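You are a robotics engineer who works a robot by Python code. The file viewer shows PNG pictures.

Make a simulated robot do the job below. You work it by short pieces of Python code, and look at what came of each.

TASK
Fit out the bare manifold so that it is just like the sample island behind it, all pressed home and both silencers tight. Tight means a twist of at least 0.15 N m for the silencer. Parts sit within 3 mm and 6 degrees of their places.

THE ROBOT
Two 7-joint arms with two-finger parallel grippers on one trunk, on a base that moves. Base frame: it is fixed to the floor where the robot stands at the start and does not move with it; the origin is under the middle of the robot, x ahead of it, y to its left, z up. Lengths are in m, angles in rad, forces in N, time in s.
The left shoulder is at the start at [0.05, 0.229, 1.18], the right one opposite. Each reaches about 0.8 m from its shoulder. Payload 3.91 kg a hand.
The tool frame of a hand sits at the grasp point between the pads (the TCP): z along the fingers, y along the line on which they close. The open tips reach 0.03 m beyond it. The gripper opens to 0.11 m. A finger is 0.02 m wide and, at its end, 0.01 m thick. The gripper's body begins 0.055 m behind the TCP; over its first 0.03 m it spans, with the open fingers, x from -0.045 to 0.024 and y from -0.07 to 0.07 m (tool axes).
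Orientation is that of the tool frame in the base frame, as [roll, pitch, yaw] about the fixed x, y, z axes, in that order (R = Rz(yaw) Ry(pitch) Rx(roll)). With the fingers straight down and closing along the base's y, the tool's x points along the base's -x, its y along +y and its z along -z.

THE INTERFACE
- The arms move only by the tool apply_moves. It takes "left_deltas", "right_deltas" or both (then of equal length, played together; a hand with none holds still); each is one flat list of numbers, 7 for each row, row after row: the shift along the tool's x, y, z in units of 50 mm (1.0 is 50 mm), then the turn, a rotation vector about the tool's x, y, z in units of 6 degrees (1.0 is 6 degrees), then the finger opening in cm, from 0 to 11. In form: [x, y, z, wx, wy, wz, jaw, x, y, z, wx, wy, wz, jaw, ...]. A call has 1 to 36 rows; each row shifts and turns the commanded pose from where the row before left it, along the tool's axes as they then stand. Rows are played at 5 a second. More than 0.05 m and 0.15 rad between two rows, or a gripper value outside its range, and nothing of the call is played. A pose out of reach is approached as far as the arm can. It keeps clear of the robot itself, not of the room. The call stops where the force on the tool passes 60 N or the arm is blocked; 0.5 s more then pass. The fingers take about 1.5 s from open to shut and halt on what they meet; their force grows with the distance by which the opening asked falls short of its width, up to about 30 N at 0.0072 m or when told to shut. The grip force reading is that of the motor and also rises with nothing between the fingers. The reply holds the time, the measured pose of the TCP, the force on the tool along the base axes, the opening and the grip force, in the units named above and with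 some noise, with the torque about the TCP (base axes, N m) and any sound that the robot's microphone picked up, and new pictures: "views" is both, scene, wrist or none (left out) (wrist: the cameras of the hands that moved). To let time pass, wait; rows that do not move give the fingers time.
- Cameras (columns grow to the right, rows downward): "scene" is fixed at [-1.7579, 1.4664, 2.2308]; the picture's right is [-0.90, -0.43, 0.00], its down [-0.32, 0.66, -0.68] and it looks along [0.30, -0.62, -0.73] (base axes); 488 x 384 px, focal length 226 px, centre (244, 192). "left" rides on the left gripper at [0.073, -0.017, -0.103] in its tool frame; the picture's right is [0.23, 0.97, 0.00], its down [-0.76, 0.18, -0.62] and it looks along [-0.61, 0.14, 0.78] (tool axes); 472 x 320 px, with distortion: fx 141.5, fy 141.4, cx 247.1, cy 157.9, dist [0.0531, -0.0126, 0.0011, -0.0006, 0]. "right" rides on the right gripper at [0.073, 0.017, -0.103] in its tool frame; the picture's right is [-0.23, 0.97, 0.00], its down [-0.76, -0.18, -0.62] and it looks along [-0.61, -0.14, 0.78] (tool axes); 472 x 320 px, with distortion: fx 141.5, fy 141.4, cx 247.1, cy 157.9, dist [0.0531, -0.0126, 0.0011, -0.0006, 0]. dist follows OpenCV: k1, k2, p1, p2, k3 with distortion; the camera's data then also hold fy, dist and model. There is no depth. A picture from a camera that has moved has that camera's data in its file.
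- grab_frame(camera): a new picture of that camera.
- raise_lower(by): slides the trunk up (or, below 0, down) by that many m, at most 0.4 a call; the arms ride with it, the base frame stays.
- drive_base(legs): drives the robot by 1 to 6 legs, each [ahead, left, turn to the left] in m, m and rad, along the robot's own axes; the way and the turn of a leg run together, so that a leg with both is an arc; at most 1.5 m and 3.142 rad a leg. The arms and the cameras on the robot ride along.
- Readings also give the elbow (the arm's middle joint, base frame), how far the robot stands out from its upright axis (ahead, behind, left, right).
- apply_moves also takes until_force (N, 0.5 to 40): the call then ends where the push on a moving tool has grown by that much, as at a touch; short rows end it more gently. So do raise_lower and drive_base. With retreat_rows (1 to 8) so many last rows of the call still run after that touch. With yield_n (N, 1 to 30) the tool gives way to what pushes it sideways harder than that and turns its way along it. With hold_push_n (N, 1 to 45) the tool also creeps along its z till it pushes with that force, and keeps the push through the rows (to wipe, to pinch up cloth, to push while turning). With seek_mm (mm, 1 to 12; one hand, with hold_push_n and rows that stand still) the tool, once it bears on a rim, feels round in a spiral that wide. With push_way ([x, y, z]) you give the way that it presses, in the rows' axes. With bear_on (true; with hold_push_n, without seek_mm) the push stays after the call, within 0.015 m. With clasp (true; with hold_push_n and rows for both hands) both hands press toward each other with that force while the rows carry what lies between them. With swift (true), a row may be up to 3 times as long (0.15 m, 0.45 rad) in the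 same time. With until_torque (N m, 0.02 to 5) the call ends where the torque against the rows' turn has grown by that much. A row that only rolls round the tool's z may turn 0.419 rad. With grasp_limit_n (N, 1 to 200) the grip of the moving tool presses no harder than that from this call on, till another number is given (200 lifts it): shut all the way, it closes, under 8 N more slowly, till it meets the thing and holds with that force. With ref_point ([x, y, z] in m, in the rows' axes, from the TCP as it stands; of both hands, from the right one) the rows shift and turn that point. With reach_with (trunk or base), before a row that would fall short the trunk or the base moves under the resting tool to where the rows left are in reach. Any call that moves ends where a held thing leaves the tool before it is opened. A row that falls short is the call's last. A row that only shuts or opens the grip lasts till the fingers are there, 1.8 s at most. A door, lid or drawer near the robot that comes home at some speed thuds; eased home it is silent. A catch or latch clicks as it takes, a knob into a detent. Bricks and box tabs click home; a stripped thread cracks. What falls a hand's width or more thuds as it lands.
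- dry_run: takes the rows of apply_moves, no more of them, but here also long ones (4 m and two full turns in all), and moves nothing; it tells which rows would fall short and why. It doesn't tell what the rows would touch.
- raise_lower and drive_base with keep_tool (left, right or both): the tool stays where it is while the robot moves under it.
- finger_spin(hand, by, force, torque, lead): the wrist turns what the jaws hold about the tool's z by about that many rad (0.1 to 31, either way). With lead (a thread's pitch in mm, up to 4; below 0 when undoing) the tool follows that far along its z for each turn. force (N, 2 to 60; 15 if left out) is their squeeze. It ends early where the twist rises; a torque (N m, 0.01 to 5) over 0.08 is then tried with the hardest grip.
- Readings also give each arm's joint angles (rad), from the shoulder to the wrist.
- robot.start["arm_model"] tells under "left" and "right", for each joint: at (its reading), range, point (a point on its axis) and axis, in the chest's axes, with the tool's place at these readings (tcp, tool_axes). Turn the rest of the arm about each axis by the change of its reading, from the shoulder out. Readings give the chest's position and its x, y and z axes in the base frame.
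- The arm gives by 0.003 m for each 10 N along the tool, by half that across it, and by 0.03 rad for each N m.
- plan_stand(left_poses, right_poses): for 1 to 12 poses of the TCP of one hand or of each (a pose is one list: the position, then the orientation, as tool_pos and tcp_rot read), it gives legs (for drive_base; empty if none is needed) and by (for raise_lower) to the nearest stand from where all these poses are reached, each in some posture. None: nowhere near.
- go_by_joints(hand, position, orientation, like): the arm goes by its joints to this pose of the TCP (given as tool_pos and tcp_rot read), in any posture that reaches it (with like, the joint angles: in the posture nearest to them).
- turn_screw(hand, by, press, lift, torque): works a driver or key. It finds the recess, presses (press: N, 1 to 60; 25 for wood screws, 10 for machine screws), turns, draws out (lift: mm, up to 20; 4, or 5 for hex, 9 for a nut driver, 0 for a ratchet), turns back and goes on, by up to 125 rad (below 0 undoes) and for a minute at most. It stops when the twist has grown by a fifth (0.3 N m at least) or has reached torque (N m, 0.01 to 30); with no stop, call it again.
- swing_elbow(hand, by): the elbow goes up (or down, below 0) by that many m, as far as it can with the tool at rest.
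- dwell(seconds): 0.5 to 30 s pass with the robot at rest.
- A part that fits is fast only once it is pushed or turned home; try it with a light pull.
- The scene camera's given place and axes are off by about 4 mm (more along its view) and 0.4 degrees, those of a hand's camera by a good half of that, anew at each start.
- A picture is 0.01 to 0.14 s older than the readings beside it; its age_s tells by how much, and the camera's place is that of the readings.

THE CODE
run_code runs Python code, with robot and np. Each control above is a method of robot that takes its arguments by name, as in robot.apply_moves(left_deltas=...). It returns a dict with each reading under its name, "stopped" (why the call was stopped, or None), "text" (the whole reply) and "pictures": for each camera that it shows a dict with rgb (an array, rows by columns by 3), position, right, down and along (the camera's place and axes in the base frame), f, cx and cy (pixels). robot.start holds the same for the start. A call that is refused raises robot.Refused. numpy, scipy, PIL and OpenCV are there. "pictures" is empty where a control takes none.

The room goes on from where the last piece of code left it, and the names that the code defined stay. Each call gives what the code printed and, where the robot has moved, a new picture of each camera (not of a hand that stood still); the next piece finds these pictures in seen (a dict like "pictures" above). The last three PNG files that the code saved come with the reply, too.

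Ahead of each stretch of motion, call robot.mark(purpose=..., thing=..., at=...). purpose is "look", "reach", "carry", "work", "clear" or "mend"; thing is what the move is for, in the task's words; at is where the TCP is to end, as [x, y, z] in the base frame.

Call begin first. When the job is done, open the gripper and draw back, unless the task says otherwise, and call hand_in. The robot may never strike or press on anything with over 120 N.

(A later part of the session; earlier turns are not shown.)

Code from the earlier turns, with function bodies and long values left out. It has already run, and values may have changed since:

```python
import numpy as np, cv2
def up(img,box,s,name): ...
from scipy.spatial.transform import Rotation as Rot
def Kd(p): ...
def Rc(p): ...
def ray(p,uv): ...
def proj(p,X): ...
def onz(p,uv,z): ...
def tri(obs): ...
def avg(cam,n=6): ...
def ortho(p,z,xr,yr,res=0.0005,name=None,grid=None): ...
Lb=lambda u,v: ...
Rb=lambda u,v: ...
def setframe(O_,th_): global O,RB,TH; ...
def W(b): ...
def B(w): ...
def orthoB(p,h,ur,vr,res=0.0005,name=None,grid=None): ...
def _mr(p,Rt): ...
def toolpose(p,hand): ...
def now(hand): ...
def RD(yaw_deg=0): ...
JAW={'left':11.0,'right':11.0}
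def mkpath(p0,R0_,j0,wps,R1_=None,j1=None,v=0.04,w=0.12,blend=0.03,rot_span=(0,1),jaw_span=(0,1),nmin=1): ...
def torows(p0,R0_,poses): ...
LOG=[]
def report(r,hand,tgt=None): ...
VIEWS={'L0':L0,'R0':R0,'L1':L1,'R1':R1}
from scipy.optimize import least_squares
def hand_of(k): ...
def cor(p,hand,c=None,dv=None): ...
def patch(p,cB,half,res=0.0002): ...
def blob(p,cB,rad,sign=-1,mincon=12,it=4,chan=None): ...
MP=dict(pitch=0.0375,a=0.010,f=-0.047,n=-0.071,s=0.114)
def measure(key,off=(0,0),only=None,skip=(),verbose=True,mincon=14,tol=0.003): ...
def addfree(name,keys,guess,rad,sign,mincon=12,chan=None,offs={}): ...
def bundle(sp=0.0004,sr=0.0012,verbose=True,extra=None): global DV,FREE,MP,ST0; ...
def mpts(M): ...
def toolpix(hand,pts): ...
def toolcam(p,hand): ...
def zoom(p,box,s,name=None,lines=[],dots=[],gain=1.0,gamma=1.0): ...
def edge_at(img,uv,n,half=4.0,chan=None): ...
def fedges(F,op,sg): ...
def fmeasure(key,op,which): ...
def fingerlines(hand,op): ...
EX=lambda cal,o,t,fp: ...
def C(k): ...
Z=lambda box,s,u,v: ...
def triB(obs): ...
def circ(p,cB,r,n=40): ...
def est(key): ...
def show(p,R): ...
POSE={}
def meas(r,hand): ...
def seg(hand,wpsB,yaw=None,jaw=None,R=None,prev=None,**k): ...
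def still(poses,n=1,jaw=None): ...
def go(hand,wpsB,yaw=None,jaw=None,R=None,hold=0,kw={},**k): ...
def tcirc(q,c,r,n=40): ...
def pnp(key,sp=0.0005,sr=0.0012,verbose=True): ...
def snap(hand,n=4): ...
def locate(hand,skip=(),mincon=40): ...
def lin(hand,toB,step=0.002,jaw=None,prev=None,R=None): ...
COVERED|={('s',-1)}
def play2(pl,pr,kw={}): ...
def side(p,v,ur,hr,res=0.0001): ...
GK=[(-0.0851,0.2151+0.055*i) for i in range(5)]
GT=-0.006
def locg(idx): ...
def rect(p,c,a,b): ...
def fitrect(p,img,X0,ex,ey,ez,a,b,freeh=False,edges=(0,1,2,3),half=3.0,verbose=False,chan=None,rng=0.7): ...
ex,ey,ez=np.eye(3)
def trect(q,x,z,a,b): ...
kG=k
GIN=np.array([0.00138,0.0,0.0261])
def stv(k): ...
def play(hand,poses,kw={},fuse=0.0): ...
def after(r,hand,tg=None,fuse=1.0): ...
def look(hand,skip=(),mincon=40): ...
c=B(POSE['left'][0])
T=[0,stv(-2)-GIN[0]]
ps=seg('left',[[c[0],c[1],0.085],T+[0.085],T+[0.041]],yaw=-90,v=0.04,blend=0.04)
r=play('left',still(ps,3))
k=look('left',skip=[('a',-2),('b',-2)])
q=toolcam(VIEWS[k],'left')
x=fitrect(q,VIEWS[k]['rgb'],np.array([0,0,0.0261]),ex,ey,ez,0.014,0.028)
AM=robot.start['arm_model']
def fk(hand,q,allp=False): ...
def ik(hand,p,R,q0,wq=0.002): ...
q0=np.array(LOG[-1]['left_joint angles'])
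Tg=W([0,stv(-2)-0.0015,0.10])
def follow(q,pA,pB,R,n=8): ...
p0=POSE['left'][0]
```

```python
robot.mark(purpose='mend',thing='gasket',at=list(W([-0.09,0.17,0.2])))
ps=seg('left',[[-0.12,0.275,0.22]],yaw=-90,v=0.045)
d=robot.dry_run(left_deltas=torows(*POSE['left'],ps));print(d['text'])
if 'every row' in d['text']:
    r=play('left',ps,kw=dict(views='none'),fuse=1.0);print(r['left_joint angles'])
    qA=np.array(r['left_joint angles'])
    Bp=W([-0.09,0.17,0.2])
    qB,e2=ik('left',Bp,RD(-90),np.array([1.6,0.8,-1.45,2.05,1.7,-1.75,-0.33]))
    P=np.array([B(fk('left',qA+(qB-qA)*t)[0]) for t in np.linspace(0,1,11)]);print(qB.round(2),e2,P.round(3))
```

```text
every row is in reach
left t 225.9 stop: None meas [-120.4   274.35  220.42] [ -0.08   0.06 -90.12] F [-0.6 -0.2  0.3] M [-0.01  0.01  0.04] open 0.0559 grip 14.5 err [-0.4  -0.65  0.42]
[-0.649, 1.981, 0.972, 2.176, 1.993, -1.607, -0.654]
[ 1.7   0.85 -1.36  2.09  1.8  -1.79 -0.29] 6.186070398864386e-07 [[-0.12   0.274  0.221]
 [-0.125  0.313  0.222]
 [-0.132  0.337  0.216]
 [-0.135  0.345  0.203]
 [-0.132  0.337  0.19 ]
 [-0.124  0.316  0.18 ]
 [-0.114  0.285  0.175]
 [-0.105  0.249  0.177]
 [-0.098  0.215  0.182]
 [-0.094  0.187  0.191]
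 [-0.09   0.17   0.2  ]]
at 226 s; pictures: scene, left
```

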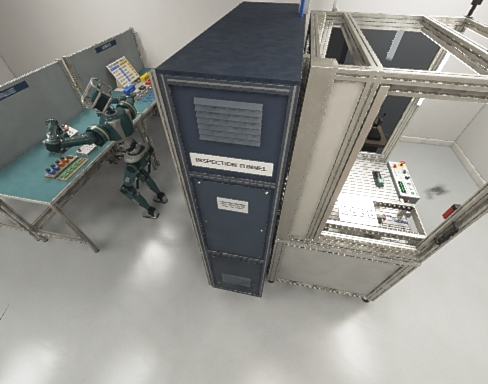

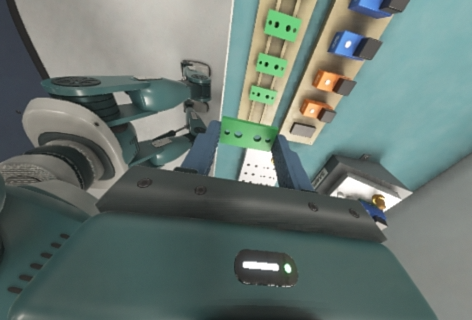

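```python
kL25=snap('left')
r=robot.go_by_joints(hand='left',position=[float(x) for x in Bp],orientation=[float(x) for x in Rot.from_matrix(RD(-90)).as_euler('xyz')],like=[float(x) for x in qB])
after(r,'left',(Bp,RD(-90)),0.5);print(r['left_joint angles'],B(r['left_elbow']))
T=[0,stv(-2)-0.0015]
ps=seg('left',[T+[0.09],T+[0.041]],yaw=-90,v=0.04,blend=0.04)
print(robot.dry_run(left_deltas=torows(*POSE['left'],ps))['text'])
ps2=seg('left',[T+[0.09],[-0.085,0.435,0.09],[-0.085,0.435,0.02],[0.035,0.435,0.09],[0.035,0.435,0.03],[0,0.3,0.12],T+[0.12]],prev=ps,v=0.2)
print(len(ps2),robot.dry_run(left_deltas=torows(*POSE['left'],ps2))['text'])
```

```text
Traceback (most recent call last):
  File "code46", line 3, in <module>
    r=robot.go_by_joints(hand='left',position=[float(x) for x in Bp],orientation=[float(x) for x in Rot.from_matrix(RD(-90)).as_euler('xyz')],like=[float(x) for x in qB])
Refused: it found no way there; nothing moved
at 226 s; pictures: scene
```

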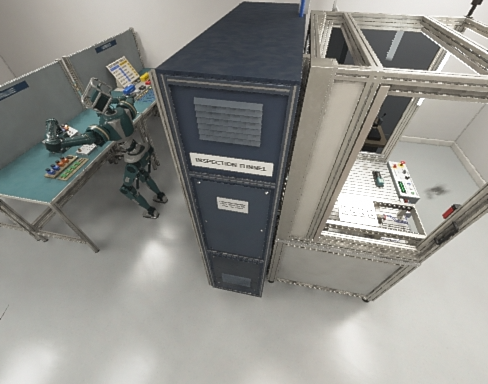

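```python
cands=[]
for Bb,seed in [((-0.05,0.10,0.17),[1.8,0.6,-1.6,1.8,1.7,-1.5,-0.3]),((-0.07,0.17,0.16),[1.9,0.9,-1.7,2.0,1.8,-1.4,-0.3]),((-0.05,0.25,0.17),[1.8,1.0,-1.7,1.9,1.7,-1.5,-0.6]),((-0.1,0.3,0.17),[1.8,1.3,-1.6,2.1,1.7,-1.5,-0.6]),((-0.02,0.0,0.19),[1.9,0.25,-1.7,1.5,1.7,-1.5,-0.3])]:
    qB,e2=ik('left',W(Bb),RD(-90),np.array(seed))
    P=np.array([B(fk('left',qA+(qB-qA)*t)[0]) for t in np.linspace(0,1,21)])
    print(Bb,qB.round(2),round(e2,4),'minh %.3f maxu %.3f maxv %.3f'%(P[:,2].min(),P[:,0].max(),P[:,1].max()))
    if P[:,2].min()>0.115: cands.append((Bb,qB))
for Bb,qB in cands:
    Bp=W(Bb)
    try:
        robot.mark(purpose='mend',thing='gasket',at=list(Bp))
        r=robot.go_by_joints(hand='left',position=[float(x) for x in Bp],orientation=[float(x) for x in Rot.from_matrix(RD(-90)).as_euler('xyz')],like=[float(x) for x in qB])
        after(r,'left',(Bp,RD(-90)),0.5);print(Bb,r['left_joint angles'],B(r['left_elbow']));break
    except robot.Refused as e: print(Bb,e)
```

```text
(-0.05, 0.1, 0.17) [ 1.81  0.61 -1.62  1.9   1.78 -1.59 -0.28] 0.0 minh 0.153 maxu -0.050 maxv 0.346
(-0.07, 0.17, 0.16) [ 1.91  0.84 -1.75  2.06  1.8  -1.53 -0.38] 0.0 minh 0.153 maxu -0.070 maxv 0.341
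(-0.05, 0.25, 0.17) [ 1.86  1.04 -1.69  1.98  1.76 -1.64 -0.63] 0.0 minh 0.155 maxu -0.050 maxv 0.359
(-0.1, 0.3, 0.17) [ 1.83  1.28 -1.61  2.14  1.75 -1.71 -0.7 ] 0.0 minh 0.164 maxu -0.100 maxv 0.364
(-0.02, 0.0, 0.19) [ 1.87  0.26 -1.66  1.58  1.86 -1.56 -0.27] 0.0 minh 0.152 maxu -0.020 maxv 0.354
(-0.05, 0.1, 0.17) it found no way there; nothing moved
(-0.07, 0.17, 0.16) it found no way there; nothing moved
(-0.05, 0.25, 0.17) it found no way there; nothing moved
(-0.1, 0.3, 0.17) it found no way there; nothing moved
(-0.02, 0.0, 0.19) it found no way there; nothing moved
at 226 s; pictures: scene
```

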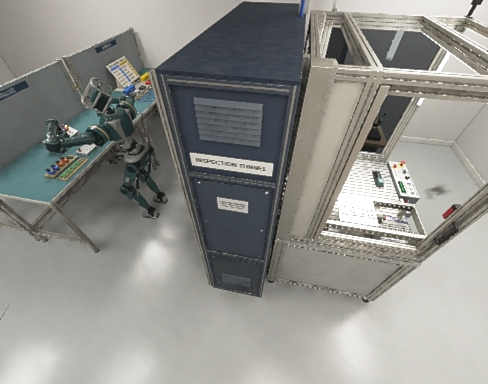

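```python
T=[0,stv(-2)-0.0015]
def dr(wps,yaws=None):
    poses=[(W(w),RD(-90 if yaws is None else yaws[i]),0.0) for i,w in enumerate(wps)]
    return robot.dry_run(left_deltas=torows(*POSE['left'],poses))['text']
for via in [[(-0.14,0.41,0.10)],[(-0.14,0.45,0.10)],[(-0.2,0.45,0.10)],[(-0.1,0.55,0.10)],[(-0.2,0.55,0.15)],[(-0.085,0.435,0.02)],[(0.035,0.435,0.03)],[(0.05,0.3,0.1)],[(0.1,0.3,0.2)],[(-0.2,0.35,0.3)],[]]:
    print(via,dr(via+[T+[0.09],T+[0.03]])[:230])
for y in [0,90]:
  for via in [[(-0.14,0.41,0.10)],[(-0.14,0.41,0.24)],[(-0.14,0.35,0.3)],[(-0.12,0.27,0.22)],[(0,0.35,0.22)]]:
    print(y,via,dr(via+[(-0.05,0.15,0.2),T+[0.09],T+[0.03]],[y,y,-90,-90])[:230])
print(robot.plan_stand(left_poses=[[float(x) for x in np.r_[W(w),Rot.from_matrix(RD(-90)).as_euler('xyz')]] for w in [T+[0.03],(0.035,0.435,0.03),(-0.085,0.435,0.02)]])['text'])
```

```text
[(-0.14, 0.41, 0.1)] left hand would fall short: row 2, 3 (row 2: joint 1, 2 at its end (1 is at the shoulder); short by 0.197 m and 0.0 rad; another posture of the arm reaches the last pose; with reach_with the robot looks for a place from which the 
[(-0.14, 0.45, 0.1)] left hand would fall short: row 2, 3 (row 2: joint 1, 2 at its end (1 is at the shoulder); short by 0.198 m and 0.0 rad; another posture of the arm reaches the last pose; with reach_with the robot looks for a place from which the 
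[(-0.2, 0.45, 0.1)] every row is in reach
[(-0.1, 0.55, 0.1)] every row is in reach
[(-0.2, 0.55, 0.15)] every row is in reach
[(-0.085, 0.435, 0.02)] left hand would fall short: row 2, 3 (row 2: joint 1, 2 at its end (1 is at the shoulder); short by 0.218 m and 0.0 rad; another posture of the arm reaches the last pose; with reach_with the robot looks for a place from which the 
[(0.035, 0.435, 0.03)] left hand would fall short: row 2, 3 (row 2: joint 1, 2 at its end (1 is at the shoulder); short by 0.251 m and 0.0 rad; another posture of the arm reaches the last pose; with reach_with the robot looks for a place from which the 
[(0.05, 0.3, 0.1)] left hand would fall short: row 2, 3 (row 2: joint 1, 2 at its end (1 is at the shoulder); short by 0.245 m and 0.0 rad; another posture of the arm reaches the last pose; with reach_with the robot looks for a place from which the 
[(0.1, 0.3, 0.2)] left hand would fall short: row 2, 3 (row 2: joint 1, 2 at its end (1 is at the shoulder); short by 0.277 m and 0.0 rad; another posture of the arm reaches the last pose; with reach_with the robot looks for a place from which the 
[(-0.2, 0.35, 0.3)] left hand would fall short: row 2, 3 (row 2: joint 1, 2 at its end (1 is at the shoulder); short by 0.198 m and 0.0 rad; another posture of the arm reaches the last pose; with reach_with the robot looks for a place from which the 
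[] left hand would fall short: row 1, 2 (row 1: joint 1, 2 at its end (1 is at the shoulder); short by 0.191 m and 0.0 rad; another posture of the arm reaches the last pose; with reach_with the robot looks for a place from which the 
0 [(-0.14, 0.41, 0.1)] left hand would fall short: row 3, 4 (row 3: joint 1, 2 at its end (1 is at the shoulder); short by 0.202 m and 1.222 rad; another posture of the arm reaches the last pose; with reach_with the robot looks for a place from which th
0 [(-0.14, 0.41, 0.24)] left hand would fall short: row 3, 4 (row 3: joint 1, 2 at its end (1 is at the shoulder); short by 0.202 m and 1.222 rad; another posture of the arm reaches the last pose; with reach_with the robot looks for a place from which th
0 [(-0.14, 0.35, 0.3)] left hand would fall short: row 3, 4 (row 3: joint 1, 2 at its end (1 is at the shoulder); short by 0.201 m and 1.222 rad; another posture of the arm reaches the last pose; with reach_with the robot looks for a place from which th
0 [(-0.12, 0.27, 0.22)] left hand would fall short: row 3, 4 (row 3: joint 1, 2 at its end (1 is at the shoulder); short by 0.203 m and 1.222 rad; another posture of the arm reaches the last pose; with reach_with the robot looks for a place from which th
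0 [(0, 0.35, 0.22)] left hand would fall short: row 3, 4 (row 3: joint 1, 2 at its end (1 is at the shoulder); short by 0.201 m and 1.222 rad; another posture of the arm reaches the last pose; with reach_with the robot looks for a place from which th
90 [(-0.14, 0.41, 0.1)] left hand would fall short: row 1, 2, 3, 4 (row 1: joint 7 at its end (1 is at the shoulder); short by 0.06 m and 1.03 rad; another posture of the arm reaches the last pose; with reach_with the robot looks for a place from which t
90 [(-0.14, 0.41, 0.24)] left hand would fall short: row 1, 2, 3, 4 (row 1: joint 1, 7 at its end (1 is at the shoulder); short by 0.045 m and 0.995 rad; another posture of the arm reaches the last pose; with reach_with the robot looks for a place from wh
90 [(-0.14, 0.35, 0.3)] left hand would fall short: row 1, 2, 3, 4 (row 1: joint 6, 7 at its end (1 is at the shoulder); short by 0.031 m and 0.855 rad; another posture of the arm reaches the last pose; with reach_with the robot looks for a place from wh
90 [(-0.12, 0.27, 0.22)] left hand would fall short: row 1, 2, 3, 4 (row 1: joint 1, 7 at its end (1 is at the shoulder); short by 0.001 m and 0.698 rad; another posture of the arm reaches the last pose; with reach_with the robot looks for a place from wh
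90 [(0, 0.35, 0.22)] left hand would fall short: row 1, 2, 3, 4 (row 1: joint 1, 7 at its end (1 is at the shoulder); short by 0.047 m and 0.995 rad; another posture of the arm reaches the last pose; with reach_with the robot looks for a place from wh
legs: [[0.075, 0.0, 0.0]]
by: 0.0
at 226 s; pictures: scene
```

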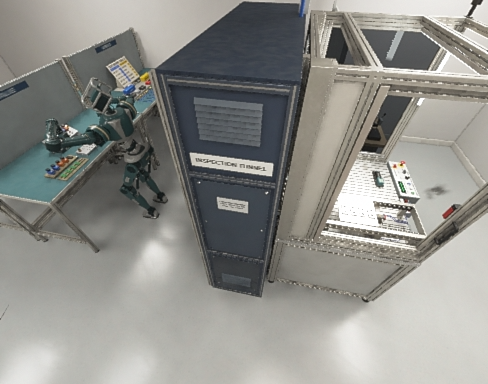

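```python
def drp(ps): return robot.dry_run(left_deltas=torows(*POSE['left'],ps))['text'][:150]
ok=[]
for via in [(-0.2,0.36,0.10),(-0.2,0.39,0.10),(-0.2,0.42,0.10),(-0.2,0.45,0.10),(-0.23,0.36,0.10),(-0.23,0.40,0.10),(-0.23,0.44,0.10),(-0.18,0.48,0.10),(-0.22,0.48,0.10)]:
    ps=seg('left',[via,(-0.09,0.2,0.10),T+[0.095],T+[0.041]],yaw=-90,v=0.048,blend=0.03)
    t=drp(ps[:36]);print(via,len(ps),t)
tail=[T+[0.03],T+[0.09],(-0.085,0.27,0.09),(-0.085,0.27,0.02),(-0.085,0.435,0.09),(-0.085,0.435,0.02),(0,0.074,0.09),(0.035,0.435,0.12),(0.035,0.435,0.03),(0.035,0.435,0.13),(0,0.074,0.13),(0,0.074,0.04),(0.035,0.27,0.13),(0.035,0.27,0.03),(0.035,0.27,0.13),T+[0.13],T+[0.04]]
print(dr([(-0.2,0.45,0.10),T+[0.09]]+tail))
```

```text
(-0.2, 0.36, 0.1) 22 left hand would fall short: row 14, 15, 16, 17, 18, 19, 20, 21 (row 14: joint 1, 2 at its end (1 is at the shoulder); short by 0.037 m and 0.0 rad; an
(-0.2, 0.39, 0.1) 23 left hand would fall short: row 15, 16, 17, 18, 19, 20, 21, 22 (row 15: joint 1, 2 at its end (1 is at the shoulder); short by 0.041 m and 0.0 rad; an
(-0.2, 0.42, 0.1) 24 left hand would fall short: row 16, 17, 18, 19, 20, 21, 22, 23 (row 16: joint 1, 2 at its end (1 is at the shoulder); short by 0.044 m and 0.0 rad; an
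(-0.2, 0.45, 0.1) 26 every row is in reach
(-0.23, 0.36, 0.1) 23 left hand would fall short: row 15, 16, 17, 18, 19, 20, 21, 22 (row 15: joint 1, 2 at its end (1 is at the shoulder); short by 0.044 m and 0.0 rad; an
(-0.23, 0.4, 0.1) 24 left hand would fall short: row 16, 17, 18, 19, 20, 21, 22, 23 (row 16: joint 1, 2 at its end (1 is at the shoulder); short by 0.044 m and 0.0 rad; an
(-0.23, 0.44, 0.1) 26 every row is in reach
(-0.18, 0.48, 0.1) 27 every row is in reach
(-0.22, 0.48, 0.1) 28 every row is in reach
every row is in reach
at 226 s; pictures: scene
```

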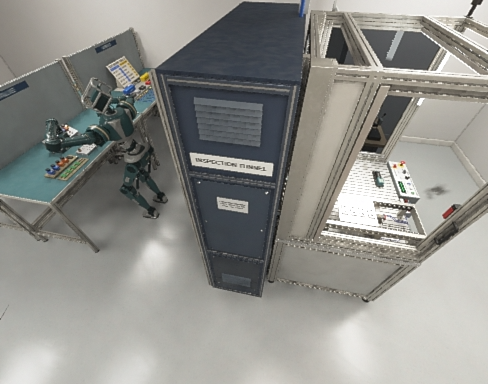

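```python
def safe(hand,ps):
    t=robot.dry_run(**{hand+'_deltas':torows(*POSE[hand],ps)})['text']
    if 'every row is in reach' not in t: raise RuntimeError(t)
    return ps
robot.mark(purpose='mend',thing='gasket',at=list(W(T+[0.042])))
ps=seg('left',[(-0.21,0.47,0.10),(-0.09,0.2,0.10),T+[0.095],T+[0.042]],yaw=-90,v=0.046,blend=0.03)
r=play('left',safe('left',still(ps,3)));print(r['left_joint angles'],B(r['left_elbow']))
k=look('left',skip=[('a',-2),('b',-2)])
q=toolcam(VIEWS[k],'left')
x=fitrect(q,VIEWS[k]['rgb'],np.array([0,0,0.0261]),ex,ey,ez,0.014,0.028,verbose=True);print(x*1000)
zoom(VIEWS[k],(150,60,320,180),8,'a.png',[trect(q,x,0.0261,0.014,0.028)])
```

```text
left t 233.3 stop: None meas [  0.64 -77.17  44.32] [ -0.01   0.06 -89.94] F [ 0.5 -0.4  0.1] M [-0.01 -0.04  0.01] open 0.0559 grip 15.0 err [ 0.64 -1.68  2.32]
[1.353, 0.002, -1.45, 1.283, 1.328, -1.623, -0.304] [-0.10415086  0.20471518  0.22461593]
L26 8 pts rms 0.078 dv [ 0.47  1.11 -1.87  0.07 -0.28  3.44] pose [  1.88 -75.81  42.66] [ -0.04   0.06 -89.72]
   vision-cmd [ 1.88 -0.33  0.66]
0 [ 1.69  0.47  0.38  0.14 -0.08 -0.16 -0.18  0.17 -0.11 -0.03  0.53  1.95
  2.05]
1 [ 0.36  0.06 -0.15 -0.07 -0.3  -0.01 -1.42 -0.06  0.03  0.    0.11  0.19
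 -0.01]
2 [-0.17  0.39  0.06  0.16 -0.09 -1.83  0.42]
3 [ 0.72  0.02 -0.17  0.05 -0.09 -0.27  0.04]
[  1.45488449  -0.05182245   0.0001306  -13.9521212 ]
at 233 s; pictures: scene, left, a.png
```

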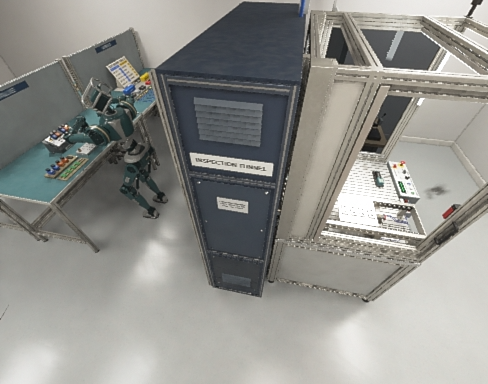

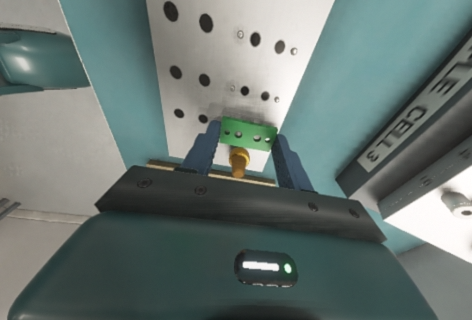

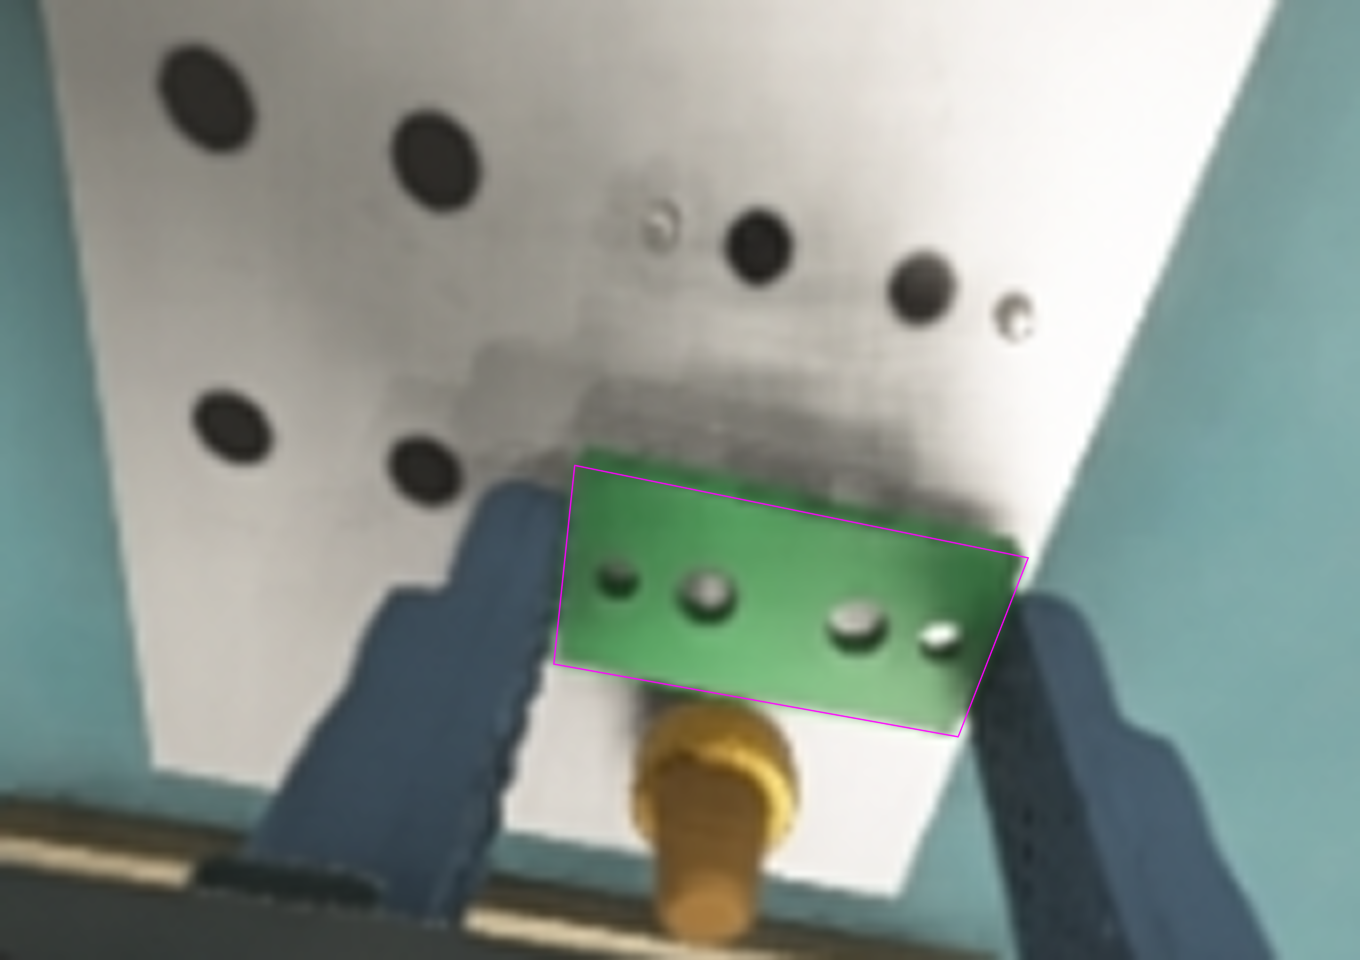

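```python
det=bundle(sp=0.0006,extra=EX)
t,Rt=est(k);print(show(t,Rt))
POSE['left']=(t,Rt)
T=[0,stv(-2)-0.0014]
robot.mark(purpose='carry',thing='gasket',at=list(W(T+[0.031])))
r=go('left',[T+[0.0385]],yaw=-90,nmin=2,hold=2)
k=look('left',skip=[('a',-2),('b',-2)])
```

```text
left [-0.02  0.17  1.98  0.72 -1.09 -0.44] +- [0.19 0.18 0.21 1.01 1.37 0.97]
right [-2.24  2.8   1.47 -1.88 -2.86 -3.46] +- [0.12 0.11 0.19 0.49 0.63 0.75]
O [0.45751 0.44012 0.88916] shift [-0.09 -0.14  0.27] +- [0.18 0.17 0.26 0.75] 14.164 {'pitch': np.float64(36.98), 'a': np.float64(9.97), 'f': np.float64(-46.89), 'n': np.float64(-70.81), 's': np.float64(113.04), 'su': np.float64(-0.12)} st [-0.83 -0.58 -1.44]
L0 33 rms 0.059 [-0.27 -0.04  0.3   0.9   0.3  -0.26]
L1 29 rms 0.047 [ 0.69  0.37  0.61 -0.87 -0.67 -2.12]
R1 29 rms 0.07 [ 1.36  0.4   1.1   1.09 -2.02  0.6 ]
R0 22 rms 0.074 [ 0.28  0.04 -1.37 -0.85 -0.45 -0.08]
R2 12 rms 0.057 [ 0.05 -0.2   0.23  0.03 -0.12 -0.65]
R3 5 rms 0.116 [-1.15  0.8   1.31  0.36 -0.07  1.6 ]
R4 3 rms 0.12 [-1.44 -0.12  0.09  0.    0.56 -0.7 ]
R6 15 rms 0.053 [ 0.8  -0.09  0.74 -0.42  0.65 -1.19]
R7 15 rms 0.082 [-0.06  0.34 -0.39  1.02  1.26  0.19]
R8 16 rms 0.07 [ 0.37 -0.9   0.32 -1.    1.53 -2.04]
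R9 16 rms 0.065 [-1.2  -0.41 -0.23 -0.68  0.32  0.5 ]
R10 8 rms 0.074 [-0.36 -1.34  0.27  0.33 -0.37  1.57]
R11 14 rms 0.036 [-0.09 -0.48  0.26  0.43  0.19  0.95]
R15 13 rms 0.041 [-0.76 -0.45 -0.66 -0.02 -0.39 -0.49]
R16 12 rms 0.044 [-0.14 -1.17 -0.15 -0.35 -0.44  0.01]
R19 17 rms 0.081 [ 0.    0.61 -0.7  -0.86 -0.73  1.4 ]
L20 4 rms 0.02 [ 0.16  0.74 -0.29  0.2  -0.07 -0.05]
R21 10 rms 0.042 [ 1.26 -0.39  0.2  -0.1  -0.71  0.35]
L22 4 rms 0.022 [ 0.39 -0.03  0.13 -0.06 -0.03  0.13]
L23 2 rms 0.011 [ 0.11  0.06 -0.09 -0.02 -0.01 -0.  ]
L24 7 rms 0.075 [-0.67  1.08 -0.52 -0.05  0.6   0.48]
L26 8 rms 0.072 [ 0.4   0.97 -1.57  0.1  -0.24  2.13]
(array([  1.91, -75.8 ,  42.68]), array([ -0.04,   0.06, -89.76]))
left t 234.2 stop: None meas [ -0.64 -75.83  39.73] [ -0.09   0.07 -89.88] F [ 0.2  0.  -0.3] M [-0.03  0.04  0.  ] open 0.0559 grip 14.9 err [-0.64 -0.47  1.23]
  drop [('f', -2)]
L27 7 pts rms 0.047 dv [ 1.17  0.62 -0.84  0.06 -0.33  0.65] pose [  0.73 -74.98  38.87] [ -0.08   0.08 -89.79]
   vision-cmd [0.73 0.38 0.37]
at 234 s; pictures: scene, left
```

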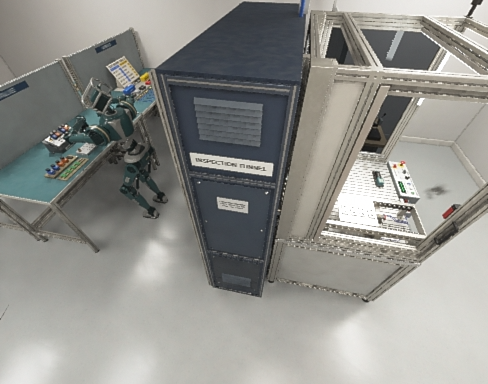

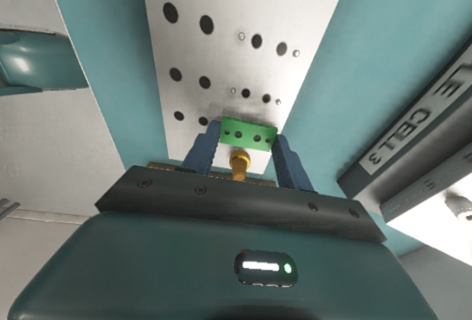

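```python
t,Rt=est(k);POSE['left']=(t,Rt)
ps=lin('left',[0.0,T[1],0.0375],0.001)
ps=lin('left',[0.0,T[1],0.029],0.0012,prev=ps)
r=play('left',ps,kw=dict(until_force=5))
k=look('left',skip=[('a',-2),('b',-2),('f',-2)])
q=toolcam(VIEWS[k],'left')
zoom(VIEWS[k],(180,90,320,180),10,'a.png',[rect(C(k),[0,stv(-2),0.005],0.028,0.014)])
```

```text
left t 237.0 stop: stopped in row 10 (left hand): the force on the tool changed by as much as was asked; the commanded pose now lies on the row's line, as far along as the tool got meas [ -1.11 -76.31  32.32] [  0.05   0.06 -89.87] F [-0.1  0.  -0.9] M [ 0.01 -0.07 -0.02] open 0.0559 grip 14.8 err [-1.11 -0.95  3.32]
    ["stopped in row 10 (left hand): the force on the tool changed by as much as was asked; the commanded pose now lies on the row's line, as far along as the tool got"]
L28 7 pts rms 0.081 dv [-0.49  0.67  0.29  0.19  0.15  0.45] pose [ -0.53 -75.29  31.88] [  0.06   0.07 -89.78]
   vision-cmd [ 0.58  1.02 -0.44]
at 237 s; pictures: scene, left, a.png
```

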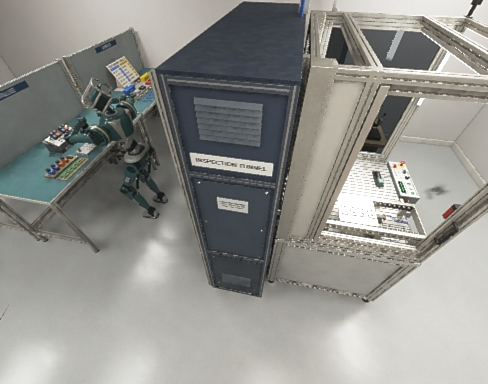

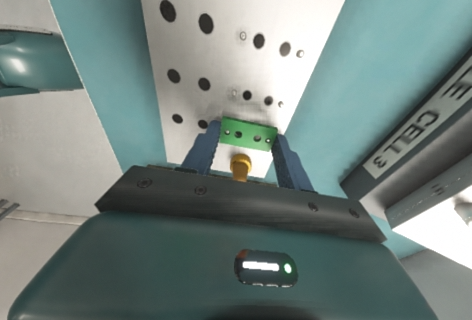

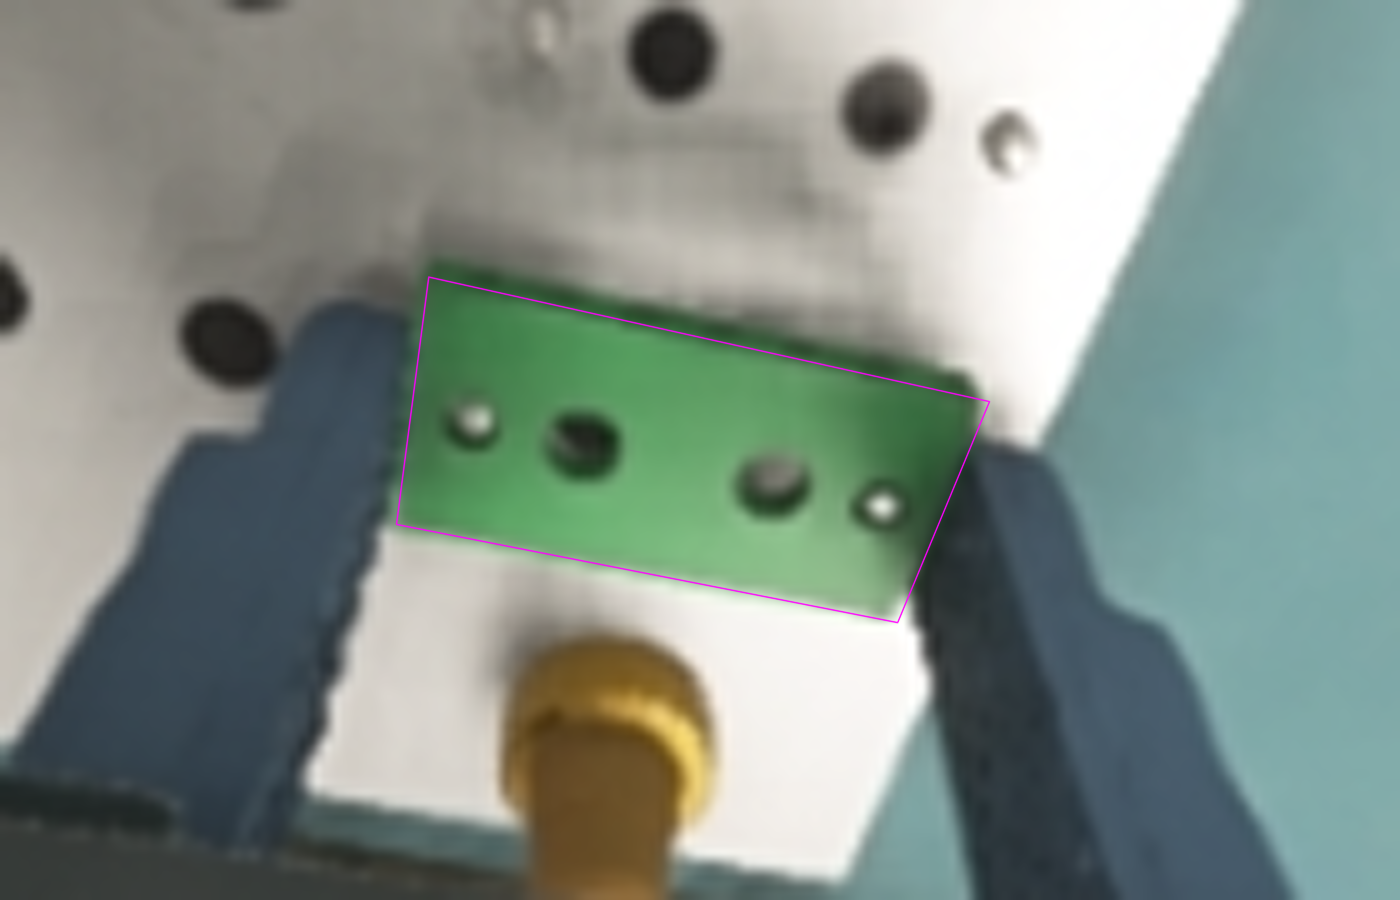

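```python
POSE['left']=est(k)
robot.mark(purpose='work',thing='gasket',at=list(W(T+[0.031])))
r=play('left',still([(*POSE['left'],0.0)],3),kw=dict(hold_push_n=12))
k=look('left',skip=[('a',-2),('b',-2),('f',-2)])
q=toolcam(VIEWS[k],'left')
x=fitrect(q,VIEWS[k]['rgb'],np.array([0,0,0.0261]),ex,ey,ez,0.014,0.028,edges=(1,2,3));print(x*1000)
zoom(VIEWS[k],(180,90,320,180),10,'a.png',[rect(C(k),[0,stv(-2),0.005],0.028,0.014)])
```

```text
left t 238.0 stop: None meas [ -1.19 -76.29  32.26] [  0.14   0.13 -89.87] F [-0.3  1.8 11.8] M [0.08 0.04 0.  ] open 0.0559 grip 15.0 err [-0.66 -1.    0.38]
L29 7 pts rms 0.083 dv [-0.45  0.65  0.25  0.15  0.14  0.42] pose [ -0.56 -75.31  31.83] [  0.13   0.09 -89.77]
   vision-cmd [ 0.63  0.98 -0.43]
[ 1.64001302 -0.13542083 -0.00005677 -8.32529381]
at 238 s; pictures: scene, a.png
```

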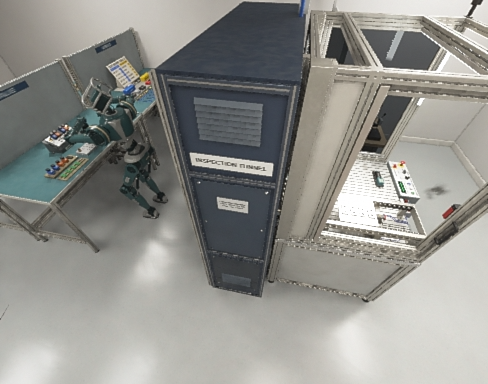

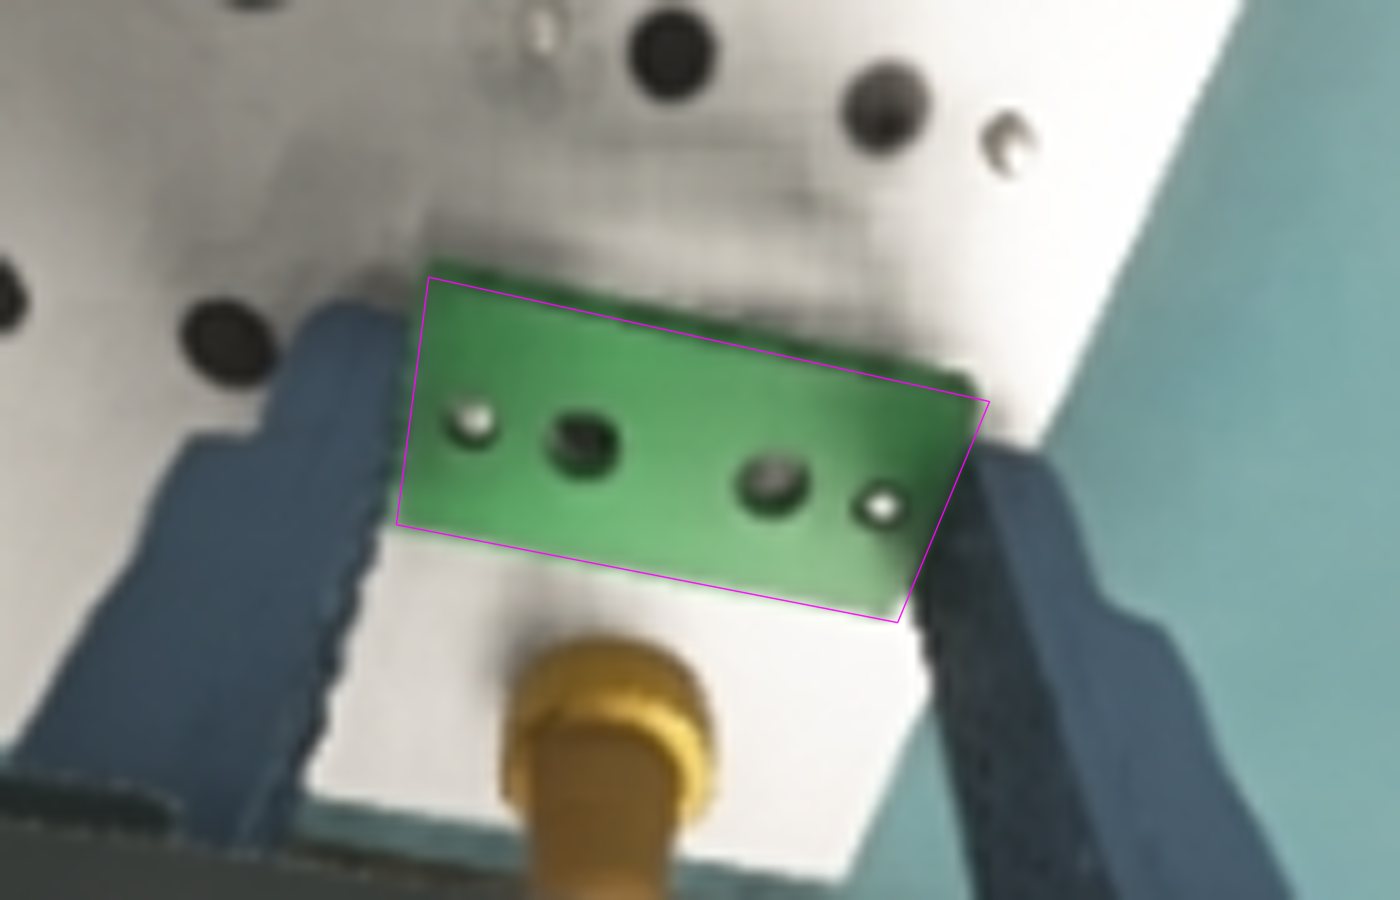

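```python
POSE['left']=est(k)
robot.mark(purpose='clear',thing='gasket',at=list(W(T+[0.04])))
r=play('left',[(*POSE['left'],6.6)])
k=look('left',skip=[('a',-2),('b',-2),('f',-2)]);p=C(k)
print('gasket',fitrect(p,VIEWS[k]['rgb'],W([0,stv(-2),0.005]),RB[:,0],RB[:,1],RB[:,2],0.028,0.014,freeh=True,edges=(0,1,2,3),verbose=True)*1000)
zoom(VIEWS[k],(180,90,320,180),10,'a.png',[rect(p,[0,stv(-2),0.005],0.028,0.014)])
COVERED|={('a',-2),('b',-2)}
POSE['left']=est(k);c=B(POSE['left'][0])
robot.mark(purpose='reach',thing='second gasket',at=list(W([*GK[1],0.0205])))
ps=seg('left',[[c[0],c[1],0.082],[*GK[1],0.082],[*GK[1],0.0225]],yaw=-90,v=0.04,blend=0.035)
r=play('left',safe('left',still(ps,2)));print(r['left_joint angles'],B(r['left_elbow']))
cmd=POSE['left']
k=locg(range(1,4));print('vision-cmd',(B(POSE['left'][0])-B(cmd[0]))*1000)
p=C(k)
print('gasket',fitrect(p,VIEWS[k]['rgb'],W([*GK[1],GT]),RB[:,0],RB[:,1],RB[:,2],0.028,0.014,freeh=True)*1000)
```

```text
left t 239.1 stop: None meas [ -0.59 -76.28  31.93] [  0.01   0.04 -89.87] F [ 0.   0.4 -0.5] M [-0.01 -0.05 -0.01] open 0.0658 grip 0.1 err [-0.03 -0.97  0.1 ]
L30 7 pts rms 0.081 dv [ 0.58  1.22 -0.77  0.17 -0.33  0.45] pose [  0.33 -75.03  30.95] [  0.01   0.02 -89.78]
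   vision-cmd [ 0.89  0.28 -0.88]
0 [ 0.29 -0.01 -0.26  0.27 -0.07  0.   -0.1 ]
1 [-0.06 -0.01  0.06 -0.01  0.05  0.05  0.01]
2 [ 1.72  0.7   2.12  2.15  1.67 -0.07 -0.08 -0.03  0.01 -0.06 -0.09  2.08
  2.05]
3 [-0.03  0.26  0.05 -0.1   0.03 -0.12 -0.08  0.08  0.08  0.06  0.2  -0.03
  0.22]
gasket [0.4306328  0.14299688 0.35481505 8.69825385]
left t 243.0 stop: None meas [-84.51 269.21  16.94] [  0.17  -0.2  -90.48] F [ 0.1 -1.4 -1.3] M [ 0.02 -0.03  0.04] open 0.0658 grip 0.1 err [ 0.59 -0.89 -5.56]
[1.134, 1.157, -1.351, 2.101, 1.33, -1.497, -0.642] [-0.27611587  0.50139057  0.23114315]
L31 4 pts rms 0.094 dv [-0.61 -0.71 -0.15 -0.21 -0.02  1.92] pose [-85.07 269.5   16.48] [  0.13  -0.13 -90.4 ]
vision-cmd [ 0.02671377 -0.59636822 -6.02079544]
gasket [-0.07942011 -0.5815934  -0.24442478  3.39376826]
at 243 s; pictures: scene, left, a.png
```

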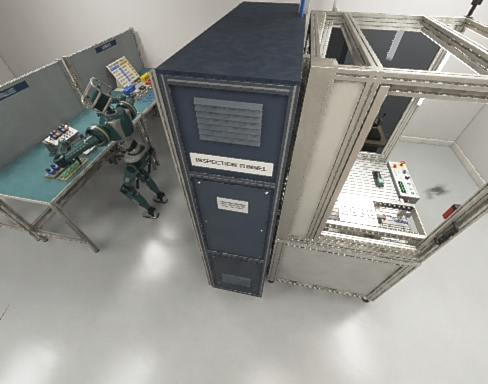

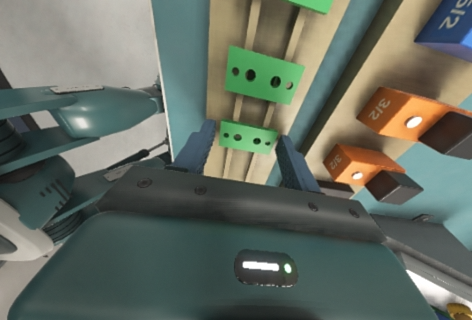

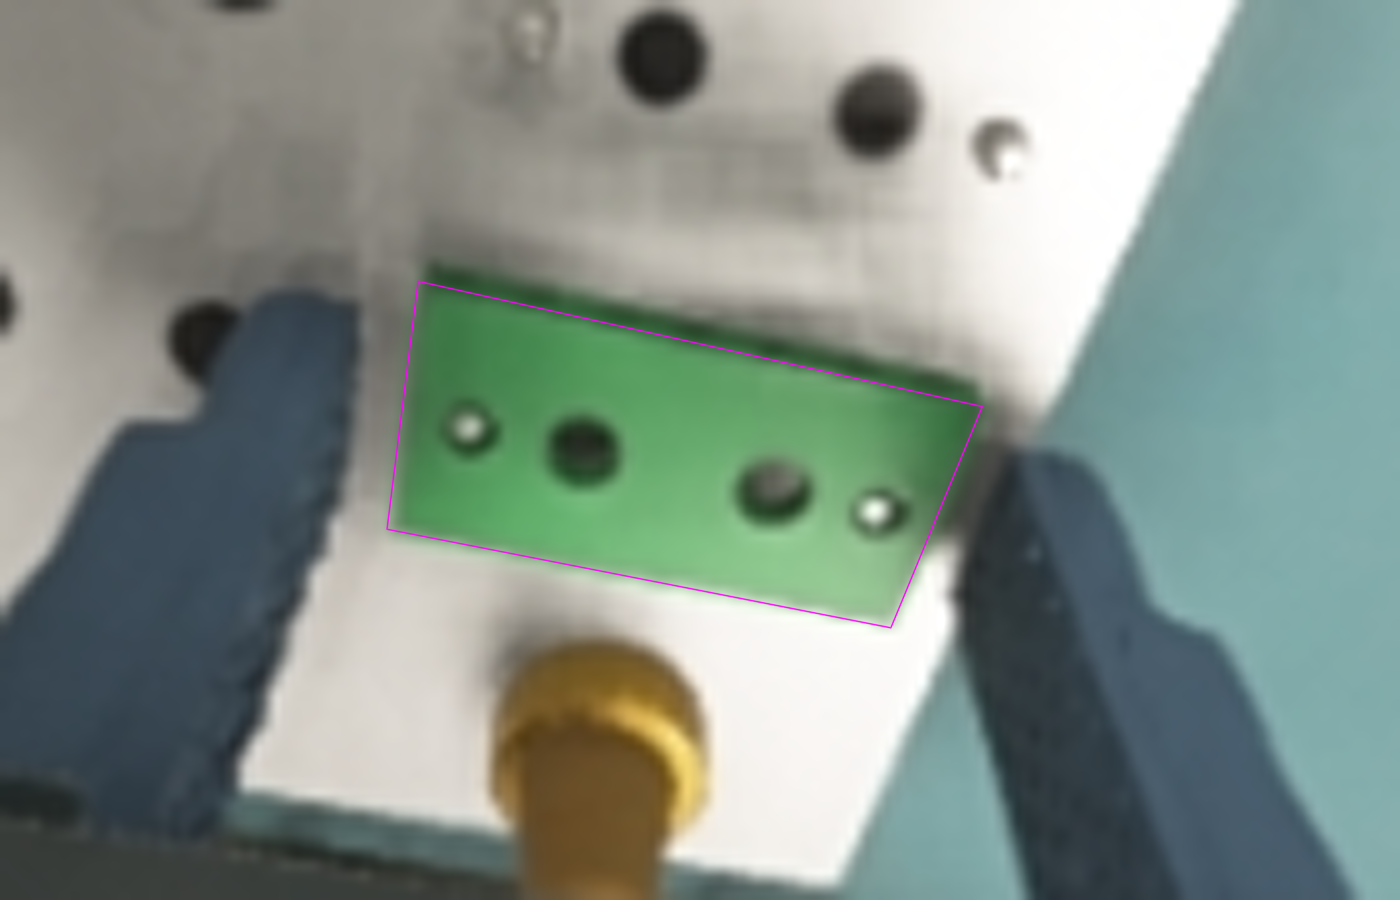

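```python
print([ (x['clock'],x['chest position']) for x in LOG[-6:]])
ps=seg('left',[[*GK[1],0.0203]],yaw=-90,jaw=6.2,nmin=2)
ps=still(ps,1,jaw=0.0)
r=play('left',ps)
def inhand_g(k,z):
    q=toolcam(VIEWS[k],'left')
    x=fitrect(q,VIEWS[k]['rgb'],np.array([0,0,z]),ex,ey,ez,0.014,0.028,edges=(0,1,2,3),half=2.0,rng=0.6)
    x2=fitrect(q,VIEWS[k]['rgb'],np.array([0,0,z]),ex,ey,ez,0.014,0.028,edges=(0,1,2,3),half=2.0,rng=0.6,freeh=True)
    print('inhand z',round(z*1000,2),(x*1000).round(2),'free',(x2*1000).round(2));return x
inhand_g(kG,0.0261)
cmd=POSE['left']
k=locg(range(2,4));print('vision-cmd',(B(POSE['left'][0])-B(cmd[0]))*1000)
z=B(POSE['left'][0])[2]+0.0055
x=inhand_g(k,z)
zoom(VIEWS[k],(180,90,320,180),10,'a.png',[trect(toolcam(VIEWS[k],'left'),x,z,0.014,0.028)])
```

```text
[(233.3, [0.0116, 0.3218, 1.1756]), (234.2, [0.0117, 0.3218, 1.1756]), (237.0, [0.0116, 0.3218, 1.1756]), (238.0, [0.0105, 0.3216, 1.1776]), (239.1, [0.0119, 0.3232, 1.1769]), (243.0, [0.0139, 0.3216, 1.1777])]
left t 244.6 stop: None meas [-85.01 269.72  21.42] [  0.27  -0.18 -89.85] F [-0.5 -1.1  2. ] M [-0.01 -0.06  0.02] open 0.0555 grip 15.3 err [ 0.09 -0.38  1.12]
inhand z 26.1 [ 1.47 -0.16  0.    0.09] free [ 1.38 -0.14  0.17 -0.24]
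L32 2 pts rms 0.042 dv [-1.06  0.58  0.01  0.07  0.09  0.23] pose [-85.4  270.56  20.81] [  0.28  -0.13 -89.8 ]
vision-cmd [-0.30120574  0.4586379   0.51305447]
inhand z 26.31 [-0.36 -0.36  0.   -6.58] free [-0.93 -0.09  1.02 -3.79]
at 245 s; pictures: scene, left, a.png
```

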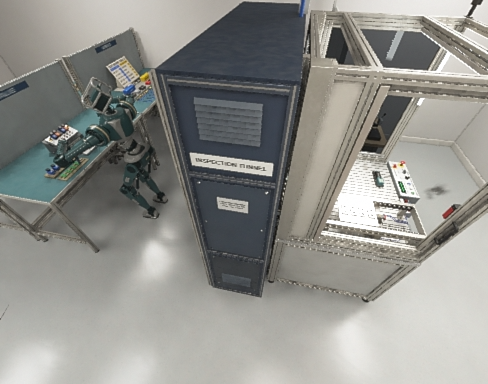

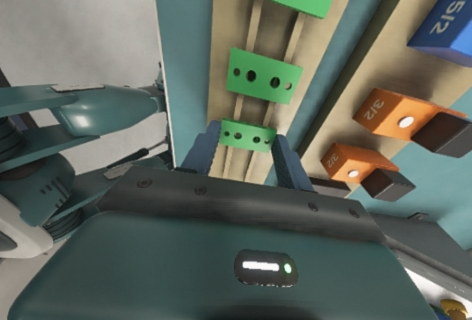

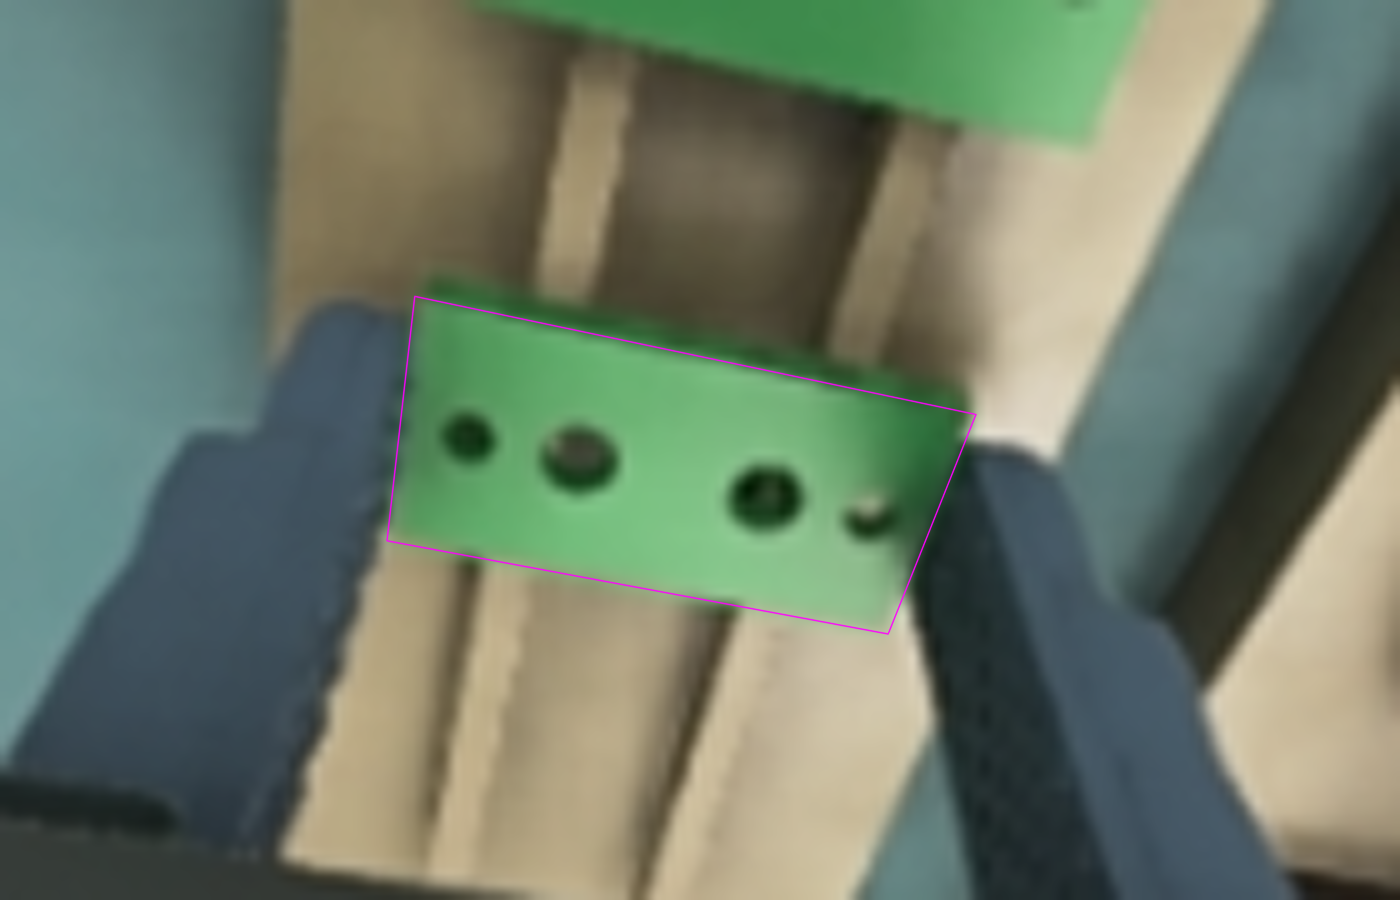

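```python
def carry_g(st,xin,name):
    T=[-xin[1]*0.5,stv(st)-xin[0]]
    robot.mark(purpose='carry',thing=name,at=list(W(T+[0.0315])))
    c=B(POSE['left'][0])
    ps=seg('left',[[c[0],c[1],0.082],T+[0.082],T+[0.0415]],yaw=-90,v=0.04,blend=0.035)
    r=play('left',safe('left',still(ps,2)))
    k=look('left',skip=[('a',st),('b',st),('f',st)])
    return T,k
def seat_g(st,T,k):
    POSE['left']=est(k)
    ps=seg('left',[T+[0.0385]],yaw=-90,nmin=2)
    ps=lin('left',T+[0.0285],0.0014,prev=ps)
    r=play('left',ps,kw=dict(until_force=6))
    k=look('left',skip=[('a',st),('b',st),('f',st)])
    zoom(VIEWS[k],(180,90,320,180),8,'a.png',[rect(C(k),[0,stv(st),0.0053],0.028,0.014)])
    return k
xin=np.array([-0.0005,-0.0002])
T,k=carry_g(-1,xin,'second gasket')
x=inhand_g(k,0.0265)
```

```text
left t 248.1 stop: None meas [ -0.71 -36.49  40.18] [ -0.2    0.21 -90.32] F [-0.3 -0.1  0. ] M [0.01 0.01 0.  ] open 0.0555 grip 15.1 err [-0.81 -0.02 -1.32]
L33 9 pts rms 0.072 dv [ 0.39  0.91 -0.14  0.12 -0.16  1.13] pose [  0.66 -35.73  39.58] [ -0.25   0.2  -90.24]
   vision-cmd [ 0.56  0.74 -1.92]
inhand z 26.5 [-0.64 -0.27  0.   -5.39] free [-0.85 -0.18  0.4  -4.79]
at 248 s; pictures: scene, left
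```

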